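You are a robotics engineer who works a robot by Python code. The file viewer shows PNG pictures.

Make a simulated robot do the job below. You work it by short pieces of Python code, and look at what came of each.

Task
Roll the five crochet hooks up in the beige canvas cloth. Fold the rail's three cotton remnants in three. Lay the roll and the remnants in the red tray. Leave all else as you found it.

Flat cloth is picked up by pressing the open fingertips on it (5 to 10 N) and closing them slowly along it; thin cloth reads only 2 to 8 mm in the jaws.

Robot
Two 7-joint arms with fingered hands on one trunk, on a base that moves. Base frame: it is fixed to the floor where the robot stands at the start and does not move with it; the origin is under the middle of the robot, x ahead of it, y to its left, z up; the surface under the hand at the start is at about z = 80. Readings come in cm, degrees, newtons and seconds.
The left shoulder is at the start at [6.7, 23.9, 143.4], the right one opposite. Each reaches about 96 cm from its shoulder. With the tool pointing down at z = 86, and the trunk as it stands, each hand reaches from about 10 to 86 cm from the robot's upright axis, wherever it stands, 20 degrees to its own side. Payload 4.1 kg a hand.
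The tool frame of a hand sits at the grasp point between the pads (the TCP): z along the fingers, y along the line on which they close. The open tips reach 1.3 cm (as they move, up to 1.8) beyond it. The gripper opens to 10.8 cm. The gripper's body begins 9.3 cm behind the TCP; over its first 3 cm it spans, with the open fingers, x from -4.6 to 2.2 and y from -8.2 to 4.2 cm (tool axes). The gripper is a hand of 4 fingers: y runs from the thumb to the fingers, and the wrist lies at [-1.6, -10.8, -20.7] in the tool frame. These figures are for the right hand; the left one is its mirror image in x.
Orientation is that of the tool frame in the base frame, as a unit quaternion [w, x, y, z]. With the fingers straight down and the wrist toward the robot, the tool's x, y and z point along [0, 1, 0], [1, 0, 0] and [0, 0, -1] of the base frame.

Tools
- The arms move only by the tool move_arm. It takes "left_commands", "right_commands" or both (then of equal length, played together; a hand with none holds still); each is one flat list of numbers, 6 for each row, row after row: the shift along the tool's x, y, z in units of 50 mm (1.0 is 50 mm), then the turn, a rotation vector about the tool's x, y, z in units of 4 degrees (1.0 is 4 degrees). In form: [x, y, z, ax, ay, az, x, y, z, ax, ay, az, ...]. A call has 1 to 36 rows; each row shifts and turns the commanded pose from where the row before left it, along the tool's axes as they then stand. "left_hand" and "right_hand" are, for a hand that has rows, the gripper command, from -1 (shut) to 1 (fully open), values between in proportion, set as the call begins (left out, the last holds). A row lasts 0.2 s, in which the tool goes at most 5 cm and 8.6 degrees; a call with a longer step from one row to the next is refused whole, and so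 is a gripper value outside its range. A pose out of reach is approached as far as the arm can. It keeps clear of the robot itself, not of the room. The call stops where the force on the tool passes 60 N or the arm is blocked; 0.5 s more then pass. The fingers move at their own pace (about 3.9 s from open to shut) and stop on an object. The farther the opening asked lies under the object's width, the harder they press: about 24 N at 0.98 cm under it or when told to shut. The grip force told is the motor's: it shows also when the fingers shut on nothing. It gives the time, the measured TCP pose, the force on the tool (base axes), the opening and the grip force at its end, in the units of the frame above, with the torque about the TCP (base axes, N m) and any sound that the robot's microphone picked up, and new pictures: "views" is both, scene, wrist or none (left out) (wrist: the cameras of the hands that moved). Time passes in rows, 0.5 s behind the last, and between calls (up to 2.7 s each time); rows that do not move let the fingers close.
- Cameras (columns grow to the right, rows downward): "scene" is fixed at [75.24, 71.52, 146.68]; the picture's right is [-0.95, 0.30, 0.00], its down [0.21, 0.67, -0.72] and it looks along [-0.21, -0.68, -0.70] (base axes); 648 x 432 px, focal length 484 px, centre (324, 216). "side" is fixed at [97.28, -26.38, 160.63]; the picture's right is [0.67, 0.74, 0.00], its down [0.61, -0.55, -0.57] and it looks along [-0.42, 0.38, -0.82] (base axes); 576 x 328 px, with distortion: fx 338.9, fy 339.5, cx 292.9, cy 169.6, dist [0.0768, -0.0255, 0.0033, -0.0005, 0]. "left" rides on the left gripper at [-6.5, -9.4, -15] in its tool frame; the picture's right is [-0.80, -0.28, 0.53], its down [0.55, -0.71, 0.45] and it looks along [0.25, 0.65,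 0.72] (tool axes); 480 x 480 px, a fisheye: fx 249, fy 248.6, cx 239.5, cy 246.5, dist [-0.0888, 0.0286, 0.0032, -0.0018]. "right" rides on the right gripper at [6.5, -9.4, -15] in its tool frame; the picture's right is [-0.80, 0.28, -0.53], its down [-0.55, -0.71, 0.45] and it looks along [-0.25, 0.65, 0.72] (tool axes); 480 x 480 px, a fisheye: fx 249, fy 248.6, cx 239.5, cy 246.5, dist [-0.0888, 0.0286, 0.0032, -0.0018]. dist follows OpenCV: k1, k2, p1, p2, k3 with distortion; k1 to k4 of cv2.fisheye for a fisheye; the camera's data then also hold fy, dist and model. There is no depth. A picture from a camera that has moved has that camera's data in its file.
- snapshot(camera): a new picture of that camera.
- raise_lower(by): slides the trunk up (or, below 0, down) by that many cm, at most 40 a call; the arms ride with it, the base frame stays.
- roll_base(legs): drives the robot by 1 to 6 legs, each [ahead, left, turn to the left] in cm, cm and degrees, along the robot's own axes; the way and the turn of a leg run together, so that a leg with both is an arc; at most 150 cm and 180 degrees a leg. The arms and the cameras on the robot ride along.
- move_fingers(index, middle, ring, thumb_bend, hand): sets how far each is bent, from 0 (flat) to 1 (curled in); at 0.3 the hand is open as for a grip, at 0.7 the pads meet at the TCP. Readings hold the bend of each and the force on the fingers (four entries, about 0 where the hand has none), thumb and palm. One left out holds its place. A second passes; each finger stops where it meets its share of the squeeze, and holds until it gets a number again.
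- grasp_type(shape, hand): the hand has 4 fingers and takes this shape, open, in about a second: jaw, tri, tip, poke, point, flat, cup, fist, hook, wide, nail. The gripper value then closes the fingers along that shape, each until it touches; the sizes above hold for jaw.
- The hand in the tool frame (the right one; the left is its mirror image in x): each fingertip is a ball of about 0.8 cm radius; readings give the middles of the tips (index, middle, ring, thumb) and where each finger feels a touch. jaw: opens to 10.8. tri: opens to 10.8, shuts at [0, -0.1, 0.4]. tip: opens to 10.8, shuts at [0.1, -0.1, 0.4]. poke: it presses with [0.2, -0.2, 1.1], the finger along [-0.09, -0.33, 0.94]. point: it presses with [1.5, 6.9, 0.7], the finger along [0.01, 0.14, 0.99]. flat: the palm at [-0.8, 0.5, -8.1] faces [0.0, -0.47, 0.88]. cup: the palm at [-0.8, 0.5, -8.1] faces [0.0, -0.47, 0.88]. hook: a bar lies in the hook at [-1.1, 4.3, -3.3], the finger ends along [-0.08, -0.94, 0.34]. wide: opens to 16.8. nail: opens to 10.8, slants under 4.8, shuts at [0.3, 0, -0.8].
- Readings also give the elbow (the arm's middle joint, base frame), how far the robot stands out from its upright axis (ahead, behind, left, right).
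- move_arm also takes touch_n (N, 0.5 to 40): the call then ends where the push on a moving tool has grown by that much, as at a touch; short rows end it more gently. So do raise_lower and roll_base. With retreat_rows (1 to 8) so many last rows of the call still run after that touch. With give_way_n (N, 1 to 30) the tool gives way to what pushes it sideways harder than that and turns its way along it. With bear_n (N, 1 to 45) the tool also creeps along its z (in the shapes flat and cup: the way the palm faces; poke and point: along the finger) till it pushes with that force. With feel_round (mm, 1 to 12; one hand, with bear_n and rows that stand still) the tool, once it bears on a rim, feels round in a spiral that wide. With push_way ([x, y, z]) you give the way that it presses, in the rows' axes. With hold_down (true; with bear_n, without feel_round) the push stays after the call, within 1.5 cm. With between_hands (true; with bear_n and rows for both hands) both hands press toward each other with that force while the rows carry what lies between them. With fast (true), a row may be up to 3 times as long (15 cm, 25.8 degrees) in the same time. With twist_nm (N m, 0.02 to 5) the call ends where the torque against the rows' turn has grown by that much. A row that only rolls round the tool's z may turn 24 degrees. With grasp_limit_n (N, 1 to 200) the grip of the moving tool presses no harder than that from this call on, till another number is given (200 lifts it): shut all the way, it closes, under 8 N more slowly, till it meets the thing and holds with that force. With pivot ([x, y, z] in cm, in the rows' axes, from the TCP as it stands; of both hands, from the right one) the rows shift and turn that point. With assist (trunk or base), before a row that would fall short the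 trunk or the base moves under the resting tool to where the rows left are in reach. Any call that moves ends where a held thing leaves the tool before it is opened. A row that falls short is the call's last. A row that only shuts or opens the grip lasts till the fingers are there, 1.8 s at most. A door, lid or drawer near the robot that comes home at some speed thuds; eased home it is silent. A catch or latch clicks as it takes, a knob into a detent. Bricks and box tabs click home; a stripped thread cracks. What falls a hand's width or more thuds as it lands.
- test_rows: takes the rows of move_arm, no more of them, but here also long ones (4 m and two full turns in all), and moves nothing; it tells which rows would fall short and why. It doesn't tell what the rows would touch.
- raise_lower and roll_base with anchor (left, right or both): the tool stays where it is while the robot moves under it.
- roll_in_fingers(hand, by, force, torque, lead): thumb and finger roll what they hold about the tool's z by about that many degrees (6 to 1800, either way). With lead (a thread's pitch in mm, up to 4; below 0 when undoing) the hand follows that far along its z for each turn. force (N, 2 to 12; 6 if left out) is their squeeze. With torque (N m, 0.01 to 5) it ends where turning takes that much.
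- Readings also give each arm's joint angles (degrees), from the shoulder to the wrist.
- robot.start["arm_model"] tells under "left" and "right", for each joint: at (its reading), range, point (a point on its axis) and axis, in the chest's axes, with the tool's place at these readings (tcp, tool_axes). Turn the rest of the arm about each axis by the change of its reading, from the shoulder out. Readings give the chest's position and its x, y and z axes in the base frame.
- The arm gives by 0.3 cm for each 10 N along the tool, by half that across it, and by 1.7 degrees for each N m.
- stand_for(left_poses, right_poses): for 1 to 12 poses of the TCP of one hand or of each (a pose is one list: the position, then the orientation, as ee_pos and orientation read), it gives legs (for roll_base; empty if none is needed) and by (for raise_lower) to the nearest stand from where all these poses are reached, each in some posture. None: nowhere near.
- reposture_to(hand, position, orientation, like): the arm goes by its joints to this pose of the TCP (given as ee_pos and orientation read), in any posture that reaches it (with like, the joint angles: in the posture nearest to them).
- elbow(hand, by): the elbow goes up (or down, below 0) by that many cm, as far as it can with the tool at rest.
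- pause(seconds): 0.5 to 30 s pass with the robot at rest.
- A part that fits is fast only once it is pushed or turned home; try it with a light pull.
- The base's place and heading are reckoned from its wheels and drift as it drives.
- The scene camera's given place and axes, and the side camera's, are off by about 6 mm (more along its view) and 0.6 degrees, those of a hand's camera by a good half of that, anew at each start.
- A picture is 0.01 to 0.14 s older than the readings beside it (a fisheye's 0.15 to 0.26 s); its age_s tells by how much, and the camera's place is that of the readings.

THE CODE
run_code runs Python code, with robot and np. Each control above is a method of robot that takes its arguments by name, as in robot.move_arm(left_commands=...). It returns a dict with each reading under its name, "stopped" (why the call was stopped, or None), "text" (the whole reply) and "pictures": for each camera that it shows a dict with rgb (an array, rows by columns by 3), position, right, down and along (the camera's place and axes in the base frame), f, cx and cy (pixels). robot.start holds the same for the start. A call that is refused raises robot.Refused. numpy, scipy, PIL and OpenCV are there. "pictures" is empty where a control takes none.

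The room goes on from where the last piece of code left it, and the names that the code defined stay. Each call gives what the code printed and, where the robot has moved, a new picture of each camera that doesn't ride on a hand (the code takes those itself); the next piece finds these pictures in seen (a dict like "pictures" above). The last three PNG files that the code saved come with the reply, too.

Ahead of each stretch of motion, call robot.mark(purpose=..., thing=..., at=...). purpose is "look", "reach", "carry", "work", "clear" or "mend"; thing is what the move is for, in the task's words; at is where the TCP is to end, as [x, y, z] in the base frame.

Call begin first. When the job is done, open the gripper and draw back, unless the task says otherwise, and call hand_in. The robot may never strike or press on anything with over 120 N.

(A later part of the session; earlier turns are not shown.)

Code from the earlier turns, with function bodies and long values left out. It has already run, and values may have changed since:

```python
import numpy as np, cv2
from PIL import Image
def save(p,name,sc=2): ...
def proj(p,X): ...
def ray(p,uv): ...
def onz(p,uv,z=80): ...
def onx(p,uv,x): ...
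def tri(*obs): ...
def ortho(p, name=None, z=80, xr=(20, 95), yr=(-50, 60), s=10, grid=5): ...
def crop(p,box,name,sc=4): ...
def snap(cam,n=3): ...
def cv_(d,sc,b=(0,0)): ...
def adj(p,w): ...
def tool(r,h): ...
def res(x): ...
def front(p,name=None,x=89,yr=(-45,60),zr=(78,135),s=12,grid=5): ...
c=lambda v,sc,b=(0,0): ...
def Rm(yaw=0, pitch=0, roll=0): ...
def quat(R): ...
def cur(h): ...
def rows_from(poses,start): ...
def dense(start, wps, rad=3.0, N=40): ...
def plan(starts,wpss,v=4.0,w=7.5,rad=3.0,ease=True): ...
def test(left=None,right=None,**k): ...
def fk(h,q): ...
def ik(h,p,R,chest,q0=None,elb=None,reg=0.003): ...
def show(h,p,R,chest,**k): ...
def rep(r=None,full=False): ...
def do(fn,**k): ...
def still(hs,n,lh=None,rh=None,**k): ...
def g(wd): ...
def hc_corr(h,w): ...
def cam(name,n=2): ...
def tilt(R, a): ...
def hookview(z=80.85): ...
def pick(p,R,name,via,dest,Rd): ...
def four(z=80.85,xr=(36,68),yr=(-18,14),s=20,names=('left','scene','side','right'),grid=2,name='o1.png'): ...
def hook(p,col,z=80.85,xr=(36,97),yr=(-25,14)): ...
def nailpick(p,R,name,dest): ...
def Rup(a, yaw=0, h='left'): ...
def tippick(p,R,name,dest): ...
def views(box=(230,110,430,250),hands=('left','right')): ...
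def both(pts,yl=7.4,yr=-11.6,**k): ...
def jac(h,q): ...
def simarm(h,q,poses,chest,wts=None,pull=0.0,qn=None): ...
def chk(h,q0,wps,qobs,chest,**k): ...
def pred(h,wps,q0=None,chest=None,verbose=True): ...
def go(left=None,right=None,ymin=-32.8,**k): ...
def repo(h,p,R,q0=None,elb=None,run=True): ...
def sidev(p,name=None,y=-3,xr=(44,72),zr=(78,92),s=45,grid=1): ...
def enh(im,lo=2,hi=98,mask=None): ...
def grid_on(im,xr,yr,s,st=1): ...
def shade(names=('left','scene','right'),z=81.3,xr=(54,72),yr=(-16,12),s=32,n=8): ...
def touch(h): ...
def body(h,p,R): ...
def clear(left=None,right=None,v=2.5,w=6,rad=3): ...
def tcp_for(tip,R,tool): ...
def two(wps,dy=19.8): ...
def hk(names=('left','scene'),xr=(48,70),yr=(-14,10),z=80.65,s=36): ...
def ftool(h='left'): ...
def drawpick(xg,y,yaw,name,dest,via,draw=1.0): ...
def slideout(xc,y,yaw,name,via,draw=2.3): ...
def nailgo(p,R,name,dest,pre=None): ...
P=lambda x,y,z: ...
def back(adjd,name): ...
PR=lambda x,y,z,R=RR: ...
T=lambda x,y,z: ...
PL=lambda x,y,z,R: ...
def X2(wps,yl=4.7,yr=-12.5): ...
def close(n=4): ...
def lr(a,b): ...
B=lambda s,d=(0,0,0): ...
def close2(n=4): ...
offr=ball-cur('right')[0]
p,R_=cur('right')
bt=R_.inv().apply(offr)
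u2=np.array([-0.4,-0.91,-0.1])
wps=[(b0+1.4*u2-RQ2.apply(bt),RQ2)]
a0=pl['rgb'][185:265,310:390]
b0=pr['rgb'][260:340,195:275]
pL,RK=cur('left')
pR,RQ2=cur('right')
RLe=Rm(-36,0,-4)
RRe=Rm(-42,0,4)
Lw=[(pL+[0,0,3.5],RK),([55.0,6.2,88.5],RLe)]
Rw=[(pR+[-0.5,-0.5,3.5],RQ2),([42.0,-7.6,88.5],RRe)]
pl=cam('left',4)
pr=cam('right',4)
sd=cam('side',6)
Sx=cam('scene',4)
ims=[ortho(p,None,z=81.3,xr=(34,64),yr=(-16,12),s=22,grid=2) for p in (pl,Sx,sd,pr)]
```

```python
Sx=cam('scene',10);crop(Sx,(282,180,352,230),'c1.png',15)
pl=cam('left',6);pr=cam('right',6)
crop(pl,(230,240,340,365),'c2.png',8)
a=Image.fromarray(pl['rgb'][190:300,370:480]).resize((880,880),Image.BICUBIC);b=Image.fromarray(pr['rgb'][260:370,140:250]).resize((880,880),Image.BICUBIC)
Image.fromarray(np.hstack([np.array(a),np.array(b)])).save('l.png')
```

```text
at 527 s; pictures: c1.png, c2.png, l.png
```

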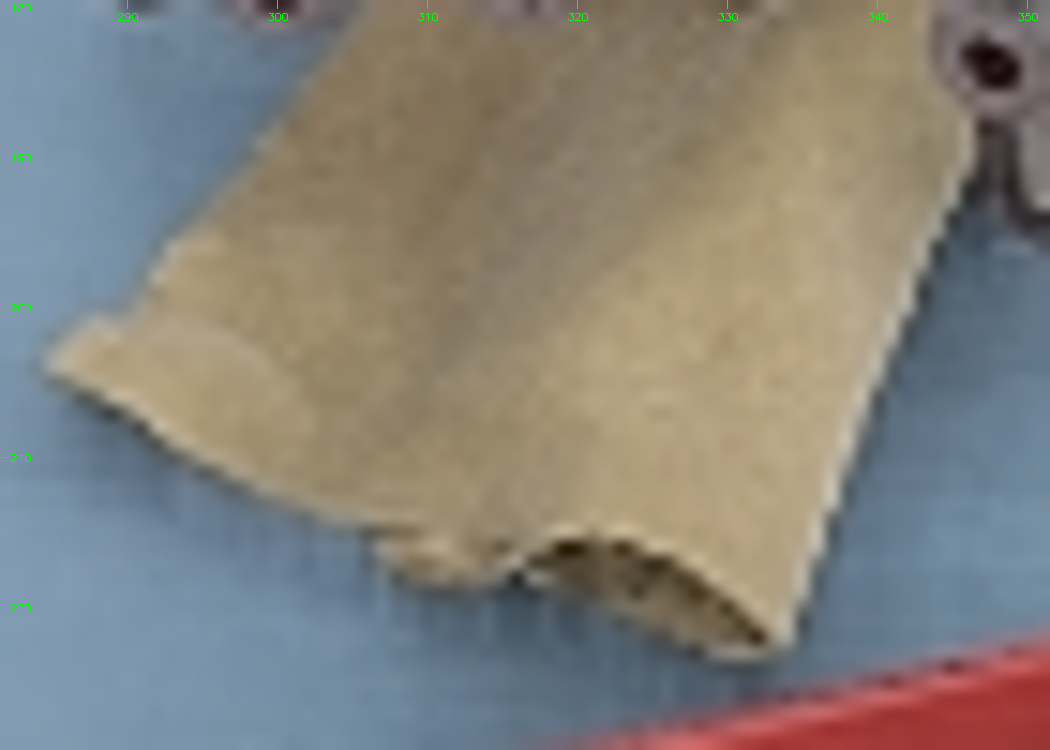

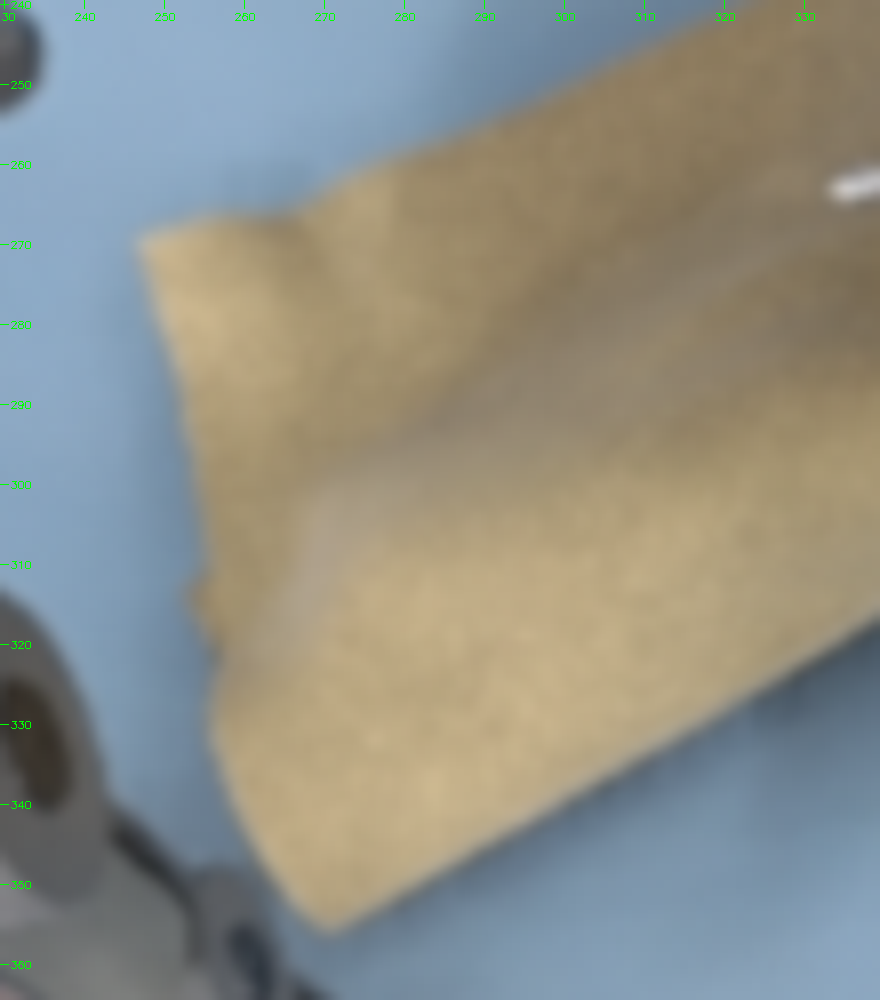

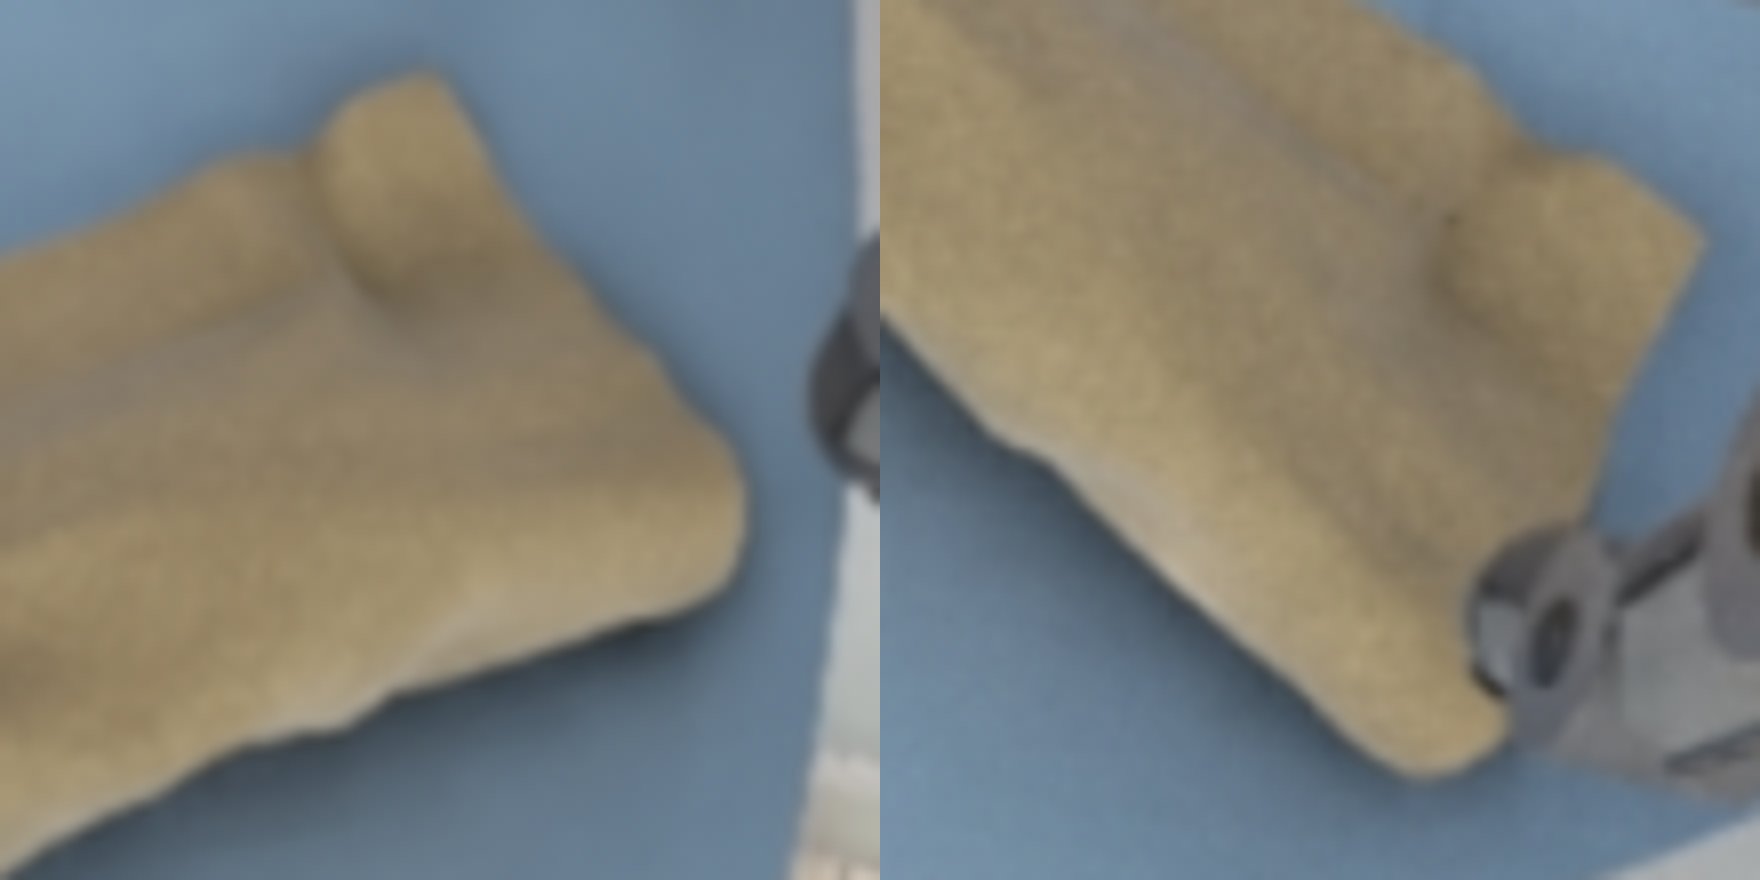

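```python
print('L near',tri((pl,(270.5,356)),(Sx,(333.8,222))),'L far',tri((pl,(253,314)),(Sx,(308,217))),'L tail',tri((pl,(247,270)),(Sx,(284.7,204))))
print('R tail',tri((pl,(370+428/8,190+68/8)),(pr,(140+(1706-880)/8,260+238/8))),'R near',tri((pl,(370+715/8,190+598/8)),(pr,(140+(1425-880)/8,260+780/8))))
print('R mid',onz(pl,(370+650/8,190+352/8),81.2),onz(pr,(140+(1612-880)/8,260+420/8),81.0))
```

```text
L near (array([53.58,  9.88, 80.56]), [0.01, 0.01]) L far (array([57.92,  6.92, 80.52]), [0.11, 0.11]) L tail (array([61.36,  2.7 , 81.14]), [0.03, 0.03])
R tail (array([ 43.94, -13.46,  80.68]), [0.04, 0.04]) R near (array([37.82, -6.9 , 79.72]), [0.16, 0.16])
R mid [39.70386379 -9.19722092 81.2       ] [ 41.73819814 -10.79966971  81.        ]
at 527 s; pictures: none, as the robot has not moved
```

```python
RLe=Rm(-36,1,-4);RRe=Rm(-49,1,4)
Lw=[([54.95,7.35,84.5],RLe),([54.95,7.35,83.2],RLe)]
Rw=[([40.5,-7.6,84.5],RRe),([40.5,-7.6,83.2],RRe)]
clear(Lw,Rw);pred('right',Rw)
robot.mark(purpose='reach',thing='roll',at=[47.7,-0.1,81.4])
go(left=Lw,right=Rw,lh=g(6.4),rh=g(6.2),v=0.8,w=4,rad=0.5)
r=go(left=[([54.95,7.35,81.5],RLe)],right=[([40.5,-7.6,81.5],RRe)],v=0.45,ease=False,touch_n=6)
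rep(full=True)
pl=cam('left',4);pr=cam('right',4);sd=cam('side',6);Sx=cam('scene',4)
ims=[ortho(p,None,z=81.0,xr=(34,64),yr=(-16,12),s=22,grid=2) for p in (pl,Sx,sd,pr)]
Image.fromarray(np.vstack([np.hstack(ims[:2]),np.hstack(ims[2:])])).save('o1.png')
save(np.hstack([pl['rgb'],pr['rgb']]),'l.png',2)
```

```text
clear [2.2 2.4 2.6 2.6]
right q [ -4.   6. -57.  93. -37. -93. 107.] elbow [  8.1 -25.6 105. ] elbow y range -26.9 -25.6 zmin 105.0 wrist y -2.2 -1.2 zmin 103.5
t 530.7 stopped: None | base [1.98, -0.21, -0.4] chest [2.07, -0.01, 143.33] out [59.0, 29.0, 47.0, 33.0]
  left [54.92  7.29 81.49] F [0.8, 2.0, -1.9] w 6.58 gf 0.0 ff [0.1, 0.0, 0.0, 0.0, 0.1, 0.0] elb [23.7, 38.8, 111.1] q [19.4, 28.5, -60.2, 90.0, 15.9, -39.5, 31.5]
     tips [[58.03, 4.92, 81.11], [55.34, 8.68, 86.52], [56.09, 10.38, 87.31], [51.94, 9.95, 81.01]] tool [[-0.05, 3.9, 0.45], [1.0, -0.4, -5.12], [2.75, -0.78, -6.05], [0.43, -3.98, 0.38]] [0.46, 0.93, 0.95, 0.44]
  right [40.45 -7.58 81.46] F [-0.1, -2.3, 0.2] w 6.31 gf 0.0 ff [0.0, 0.1, 0.0, 0.0, 0.1, 0.0] elb [8.0, -25.6, 105.0] q [-3.5, 6.3, -57.3, 90.3, -37.0, -90.8, 108.7]
     tips [[42.94, -10.45, 81.12], [39.14, -8.08, 86.37], [37.5, -8.94, 87.27], [37.59, -4.96, 81.05]] tool [[-0.03, 3.79, 0.41], [-0.97, -0.39, -5.0], [-2.71, -0.79, -6.03], [-0.47, -3.86, 0.3]] [0.47, 0.93, 0.95, 0.46]
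at 532 s; pictures: scene, side, o1.png, l.png
```

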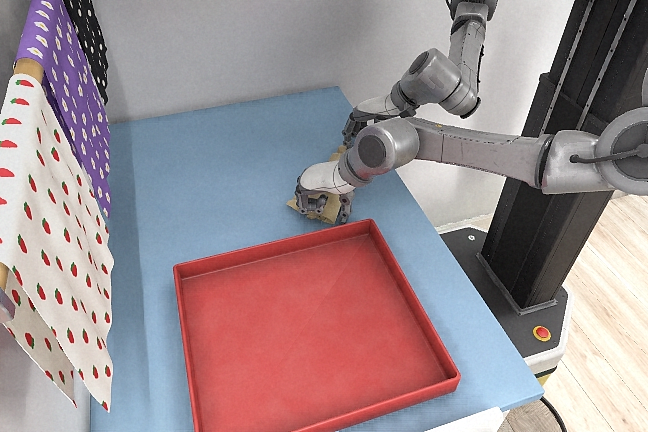

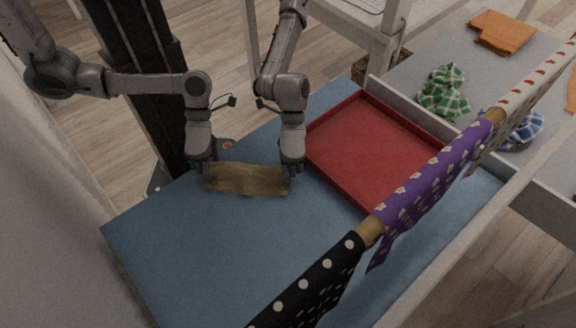

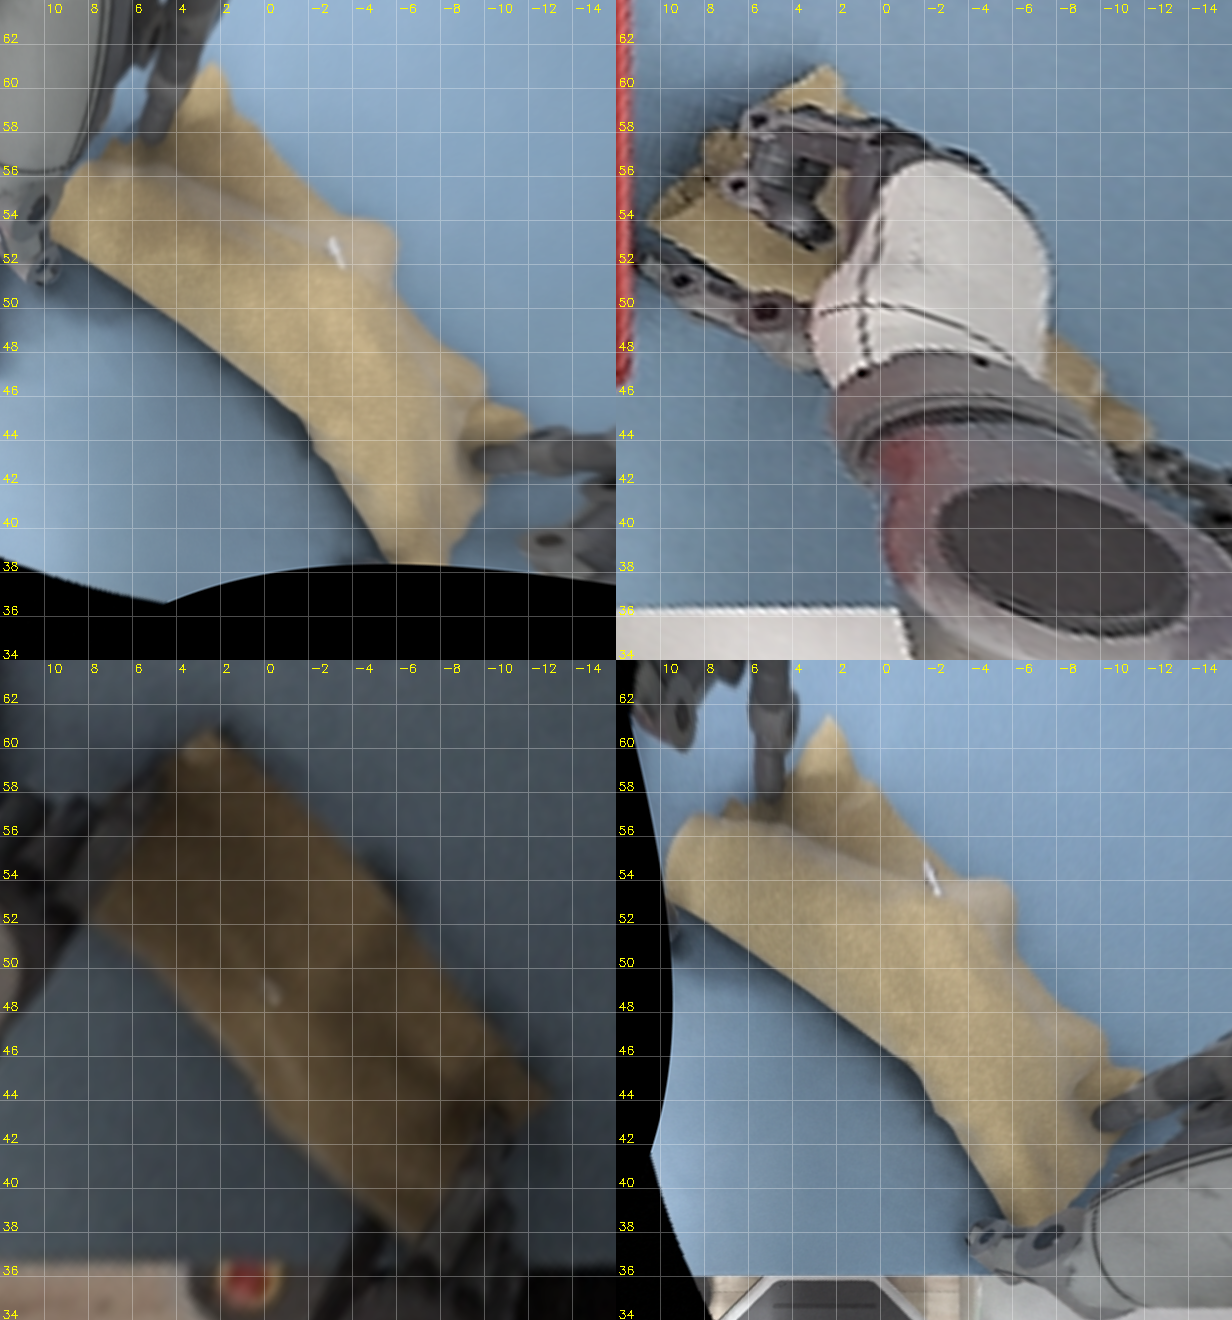

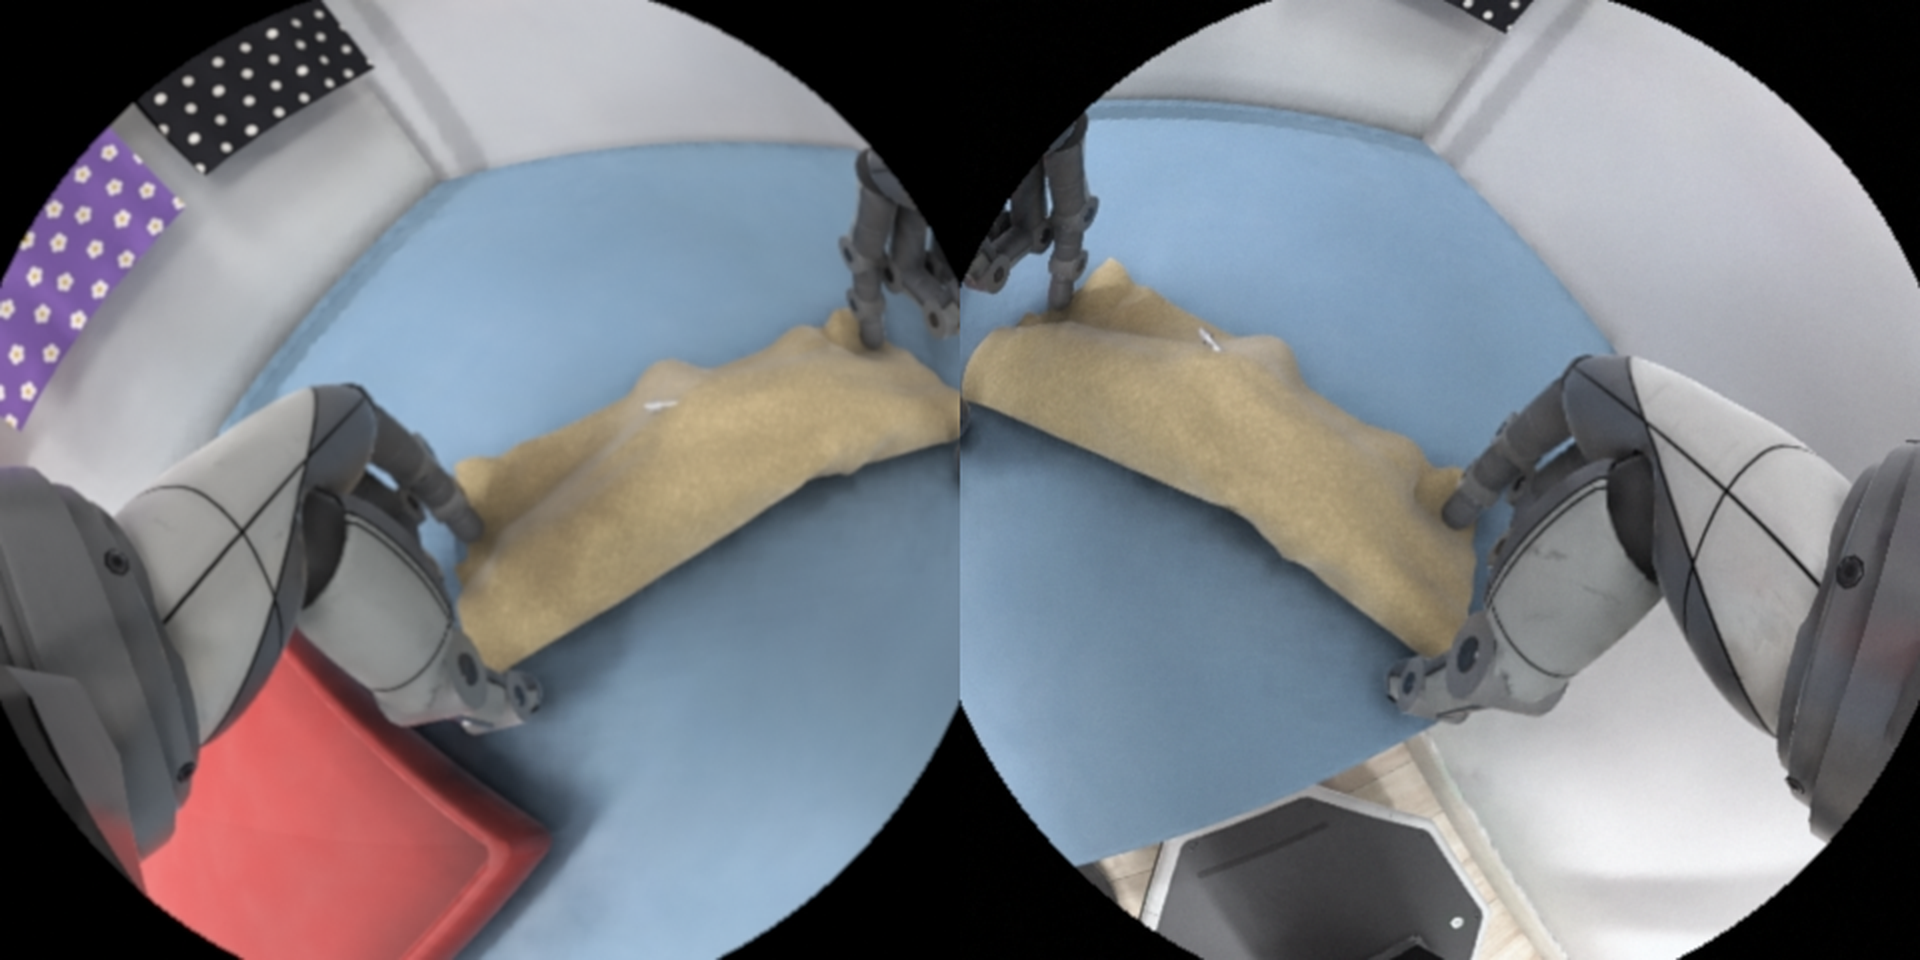

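```python
robot.mark(purpose='reach',thing='roll',at=[47.7,-0.1,81.45])
r=go(left=[([54.85,7.2,81.45],RLe)],right=[([40.5,-7.6,81.45],RRe)],lh=g(3.2),rh=g(3.2),v=0.05,ease=False,grasp_limit_n=6,touch_n=8)
rep(full=True);touch('left');touch('right')
ok=lambda r:(not r['stopped']) and max(r['left_finger forces']+r['right_finger forces'])<1.0
if ok(r):
    r=still(('left','right'),2,lh=g(1.6),rh=g(1.6));rep();touch('left');touch('right')
pl=cam('left',4);pr=cam('right',4)
save(np.hstack([pl['rgb'],pr['rgb']]),'l.png',2);crop(cam('scene',4),(280,130,380,230),'c1.png',9)
```

```text
t 533.4 stopped: None | base [1.98, -0.21, -0.4] chest [2.08, -0.0, 143.33] out [59.0, 29.0, 47.0, 33.0]
  left [54.91  7.2  81.42] F [-0.9, 1.4, -1.1] w 3.56 gf 6.4 ff [0.1, 0.0, 0.0, 0.0, 0.0, 0.1] elb [23.7, 38.7, 111.0] q [19.3, 28.3, -60.2, 89.8, 15.8, -39.4, 31.5]
     tips [[56.47, 5.97, 81.15], [55.25, 8.6, 86.65], [56.05, 10.24, 87.41], [52.92, 8.86, 81.01]] tool [[-0.05, 1.98, 0.31], [0.94, -0.46, -5.32], [2.68, -0.77, -6.22], [0.2, -2.59, 0.35]] [0.61, 0.94, 0.96, 0.55]
  right [40.52 -7.6  81.51] F [-0.1, -2.4, -0.2] w 3.52 gf 6.9 ff [0.0, 0.1, 0.0, 0.0, 0.0, 0.1] elb [8.0, -25.7, 105.0] q [-3.4, 6.4, -57.3, 90.4, -36.9, -90.8, 108.6]
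     tips [[41.8, -8.92, 81.24], [39.25, -8.01, 86.77], [37.64, -9.0, 87.46], [38.7, -5.89, 81.28]] tool [[0.08, 1.83, 0.31], [-0.86, -0.42, -5.34], [-2.67, -0.71, -6.17], [-0.26, -2.49, 0.16]] [0.63, 0.94, 0.96, 0.55]
left touch [] [0.1, 0.0, 0.0, 0.0, 0.0, 0.1]
right touch [] [0.0, 0.1, 0.0, 0.0, 0.0, 0.1]
t 534.3 stopped: None | base [1.98, -0.21, -0.4] chest [2.07, -0.0, 143.32] out [59.0, 29.0, 47.0, 33.0]
  left [54.91  7.21 81.4 ] F [-0.9, 1.4, -1.1] w 1.96 gf 6.3 ff [0.0, 0.0, 0.1, 0.0, 0.1, 0.1] elb [23.7, 38.7, 111.0] q [19.3, 28.3, -60.2, 89.8, 15.8, -39.4, 31.5]
  right [40.52 -7.6  81.51] F [-0.4, -1.5, -0.4] w 2.4 gf 5.4 ff [0.0, 0.1, 0.1, 0.1, 0.0, 0.0] elb [8.0, -25.7, 105.0] q [-3.4, 6.4, -57.3, 90.4, -36.9, -90.8, 108.6]
left touch [] [0.0, 0.0, 0.1, 0.0, 0.1, 0.1]
right touch [] [0.0, 0.1, 0.1, 0.1, 0.0, 0.0]
at 536 s; pictures: scene, side, l.png, c1.png
```

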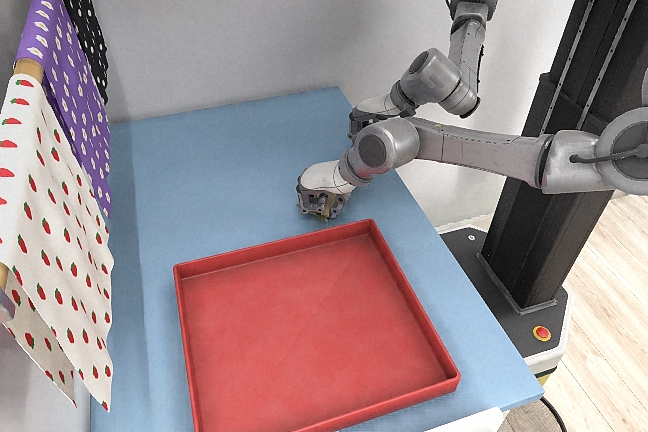

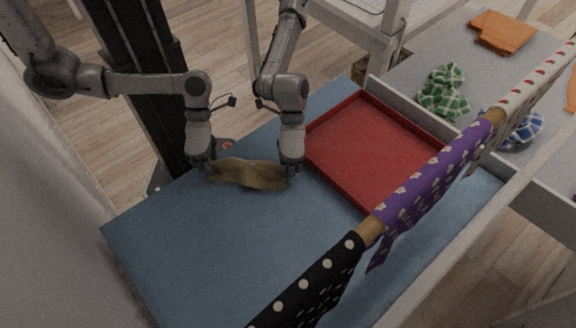

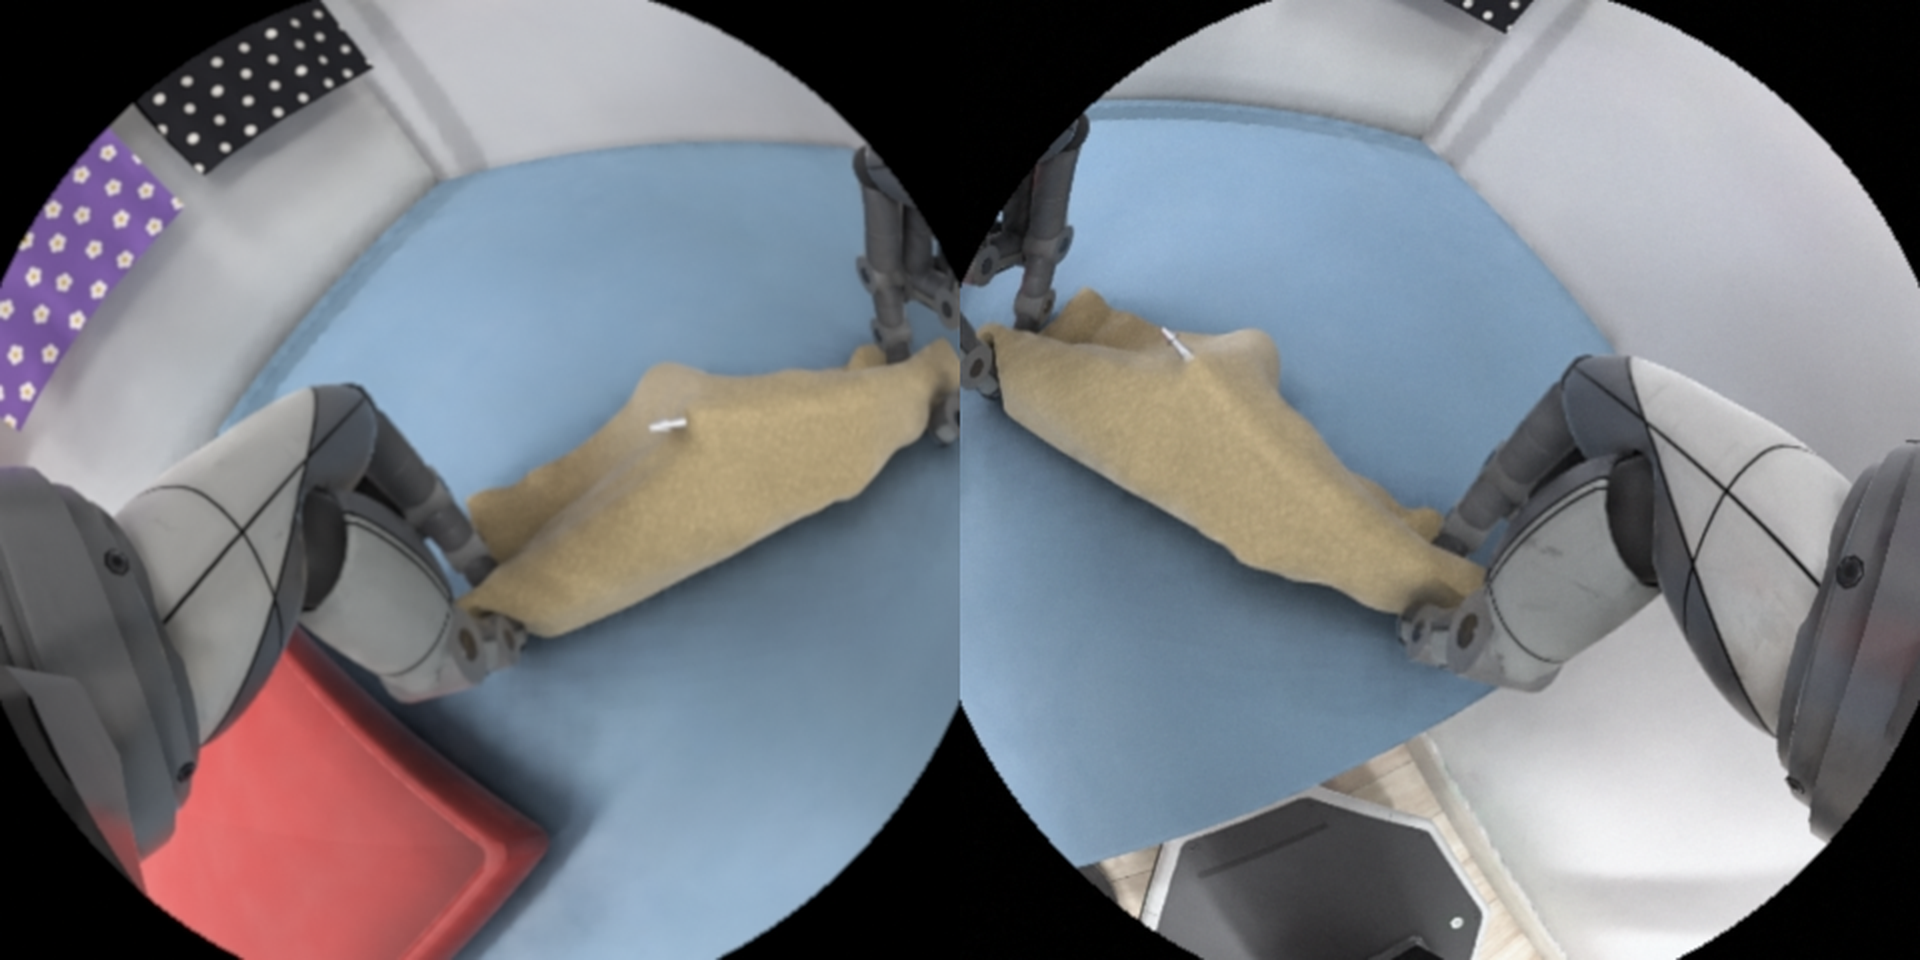

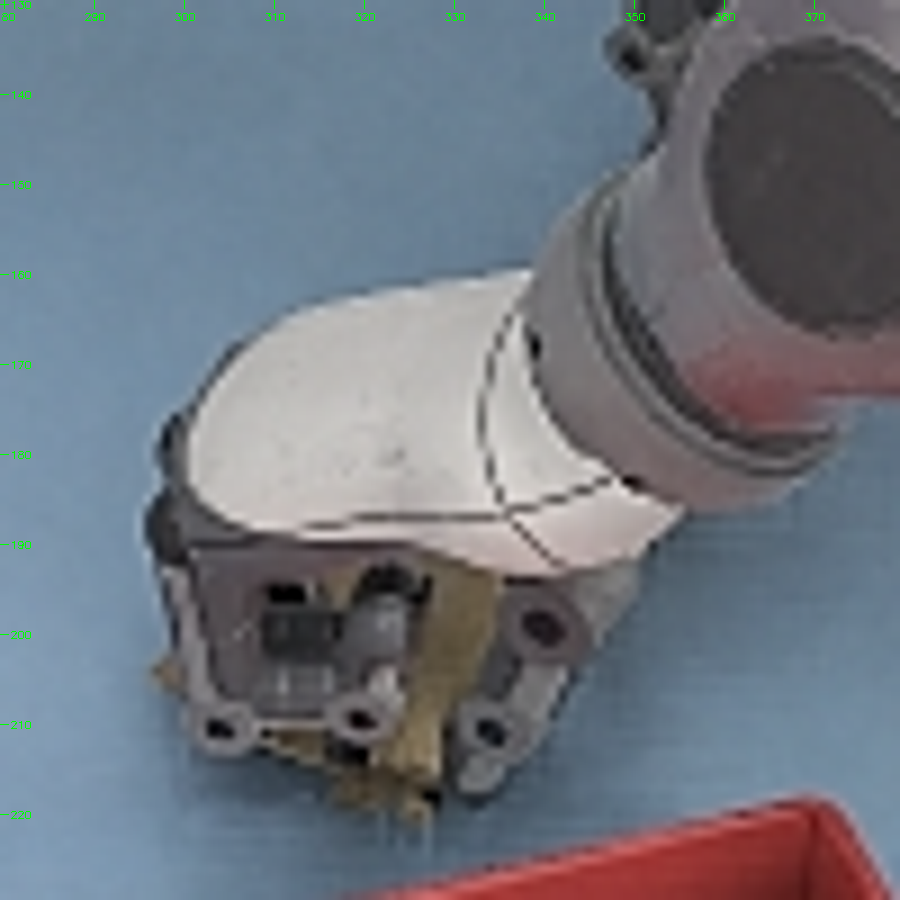

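```python
r=still(('left','right'),3,lh=-1,rh=-1,grasp_limit_n=12);rep(full=True);touch('left');touch('right')
pl=cam('left',4);pr=cam('right',4)
save(np.hstack([pl['rgb'][130:380],pr['rgb'][130:380]]),'l.png',2);crop(cam('scene',4),(290,180,360,230),'c1.png',13)
```

```text
> right_touch: [-, -, -, [0.65, -0.99, 0.77]]
t 537.8 stopped: None | base [1.98, -0.21, -0.4] chest [2.05, -0.01, 143.33] out [59.0, 29.0, 47.0, 33.0]
  left [54.9   7.19 81.43] F [-1.1, 1.4, 0.0] w 0.73 gf 11.7 ff [0.0, 0.1, 0.0, 0.1, 0.0, 0.1] elb [23.7, 38.7, 111.0] q [19.3, 28.3, -60.2, 89.8, 15.9, -39.4, 31.5]
     tips [[55.22, 6.77, 81.18], [55.35, 8.59, 87.42], [56.21, 10.12, 88.24], [53.91, 7.88, 81.15]] tool [[-0.13, 0.5, 0.27], [0.95, -0.36, -6.08], [2.63, -0.55, -7.03], [0.0, -1.21, 0.26]] [0.71, 1.0, 1.0, 0.65]
  right [40.54 -7.61 81.62] F [0.5, -0.8, 0.9] w 1.32 gf 5.5 ff [0.0, 0.1, 0.1, 0.0, 0.4, 0.0] elb [8.0, -25.7, 105.0] q [-3.4, 6.4, -57.2, 90.6, -36.9, -90.9, 108.5]
     tips [[41.07, -7.9, 81.34], [39.43, -8.29, 87.8], [37.66, -9.16, 88.52], [39.71, -6.59, 81.54]] tool [[0.19, 0.56, 0.3], [-0.84, -0.1, -6.26], [-2.68, -0.59, -7.12], [0.04, -1.32, 0.06]] [0.71, 1.0, 1.0, 0.64]
left touch [] [0.0, 0.1, 0.0, 0.1, 0.0, 0.1]
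right touch [('thumb', [40.43, -6.41, 80.88])] [0.0, 0.1, 0.1, 0.0, 0.4, 0.0]
at 539 s; pictures: scene, side, l.png, c1.png
```

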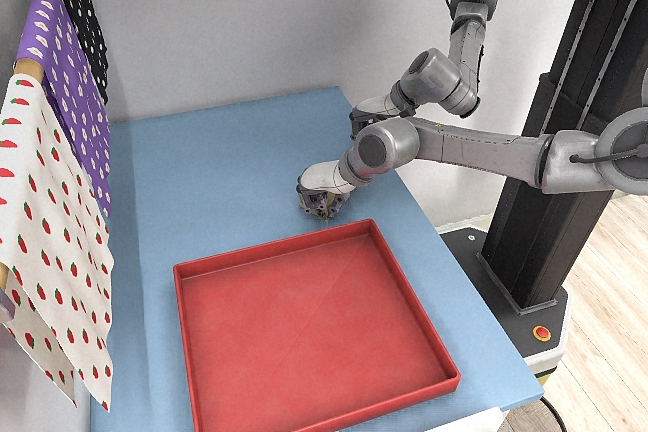

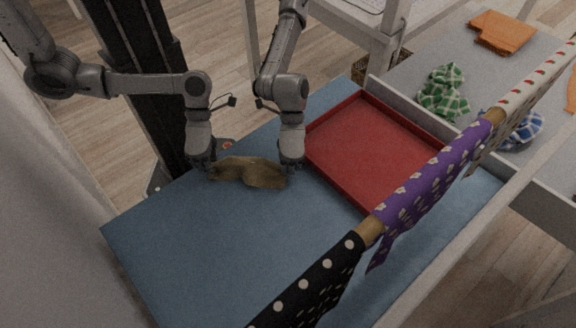

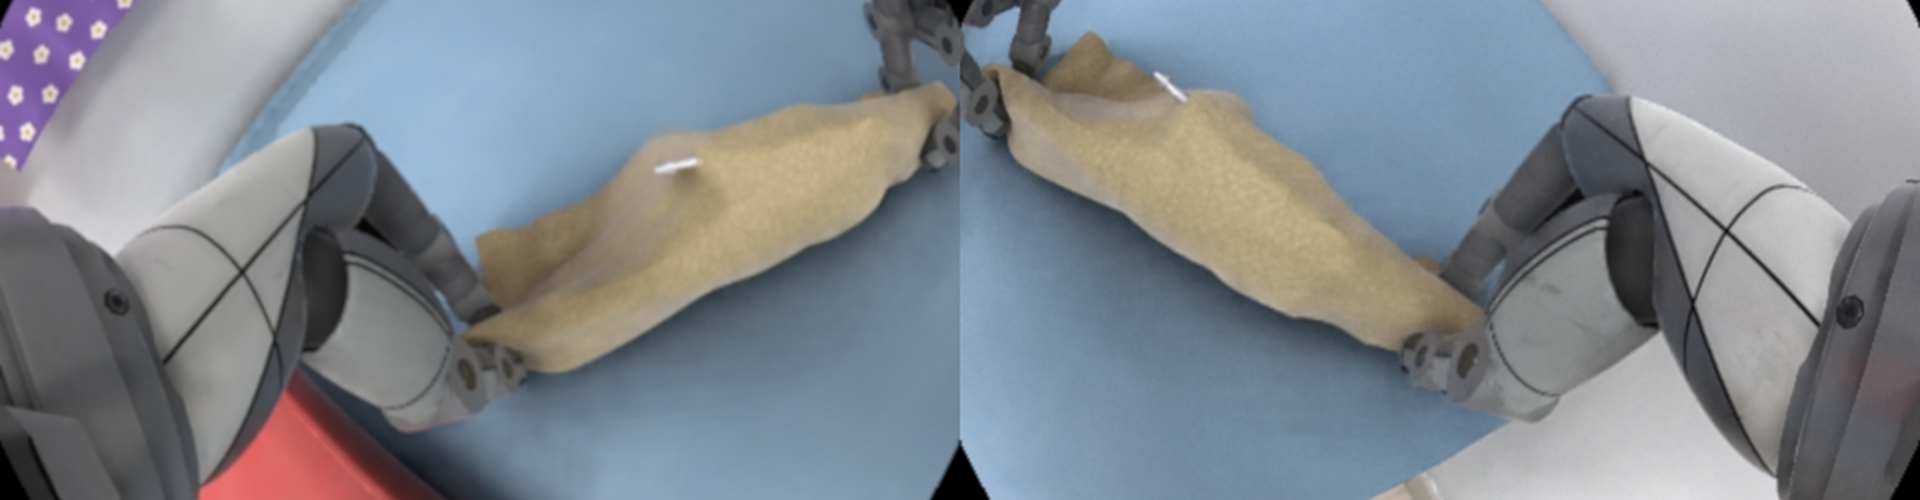

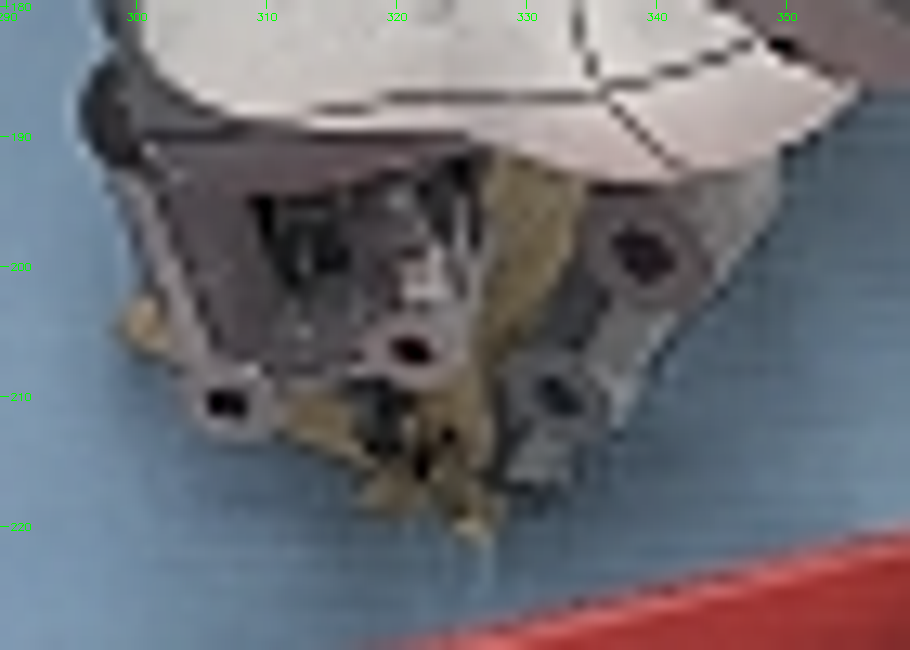

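```python
robot.mark(purpose='carry',thing='roll',at=[55,30.3,83])
pL,_=cur('left');pR,_=cur('right');u=(pL-pR);u[2]=0;d0=np.linalg.norm(u);u/=d0;print(d0)
r=go(left=[(pL+[0,0,2.2]+0.1*u,RLe)],right=[(pR+[0,0,2.1]-0.1*u,RRe)],v=0.35,ease=False)
rep(full=True);touch('left');touch('right')
pl=cam('left',4);pr=cam('right',4)
save(np.hstack([pl['rgb'][130:400],pr['rgb'][130:400]]),'l.png',2)
sd=cam('side',6);Image.fromarray(np.clip((sd['rgb'][140:210,190:310]/255.)**0.7*330,0,255).astype(np.uint8)).resize((1200,700),Image.BICUBIC).save('c2.png')
```

```text
20.6215809287261
   > right_touch: [-, -, -, [0.09, -0.88, -0.86]]
t 540.8 stopped: None | base [1.98, -0.21, -0.4] chest [2.08, -0.0, 143.33] out [59.0, 29.0, 48.0, 33.0]
  left [54.95  7.28 83.56] F [-0.5, 0.4, -0.4] w 0.7 gf 11.4 ff [0.1, 0.0, 0.0, 0.0, 0.0, 0.0] elb [23.8, 39.4, 111.4] q [19.5, 29.5, -59.5, 93.9, 15.6, -43.2, 32.5]
     tips [[55.27, 6.87, 83.31], [55.52, 8.58, 89.83], [56.42, 10.09, 90.49], [53.96, 7.97, 83.28]] tool [[-0.13, 0.5, 0.27], [0.97, -0.2, -6.35], [2.67, -0.33, -7.13], [0.0, -1.21, 0.26]] [0.71, 1.0, 1.0, 0.65]
  right [40.49 -7.73 83.64] F [1.9, -1.5, -3.3] w 0.2 gf 12.4 ff [0.0, 0.1, 0.1, 0.0, 0.8, 0.0] elb [7.7, -25.7, 105.0] q [-3.9, 6.4, -56.8, 94.4, -37.4, -93.4, 106.0]
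     tips [[41.04, -7.83, 83.25], [39.38, -8.4, 89.82], [37.62, -9.26, 90.54], [39.61, -6.77, 83.26]] tool [[0.32, 0.43, 0.42], [-0.84, -0.1, -6.26], [-2.68, -0.59, -7.12], [-0.06, -1.31, 0.35]] [0.7, 1.0, 1.0, 0.67]
left touch [] [0.1, 0.0, 0.0, 0.0, 0.0, 0.0]
right touch [('thumb', [39.92, -7.03, 84.49])] [0.0, 0.1, 0.1, 0.0, 0.8, 0.0]
at 542 s; pictures: scene, side, l.png, c2.png
```

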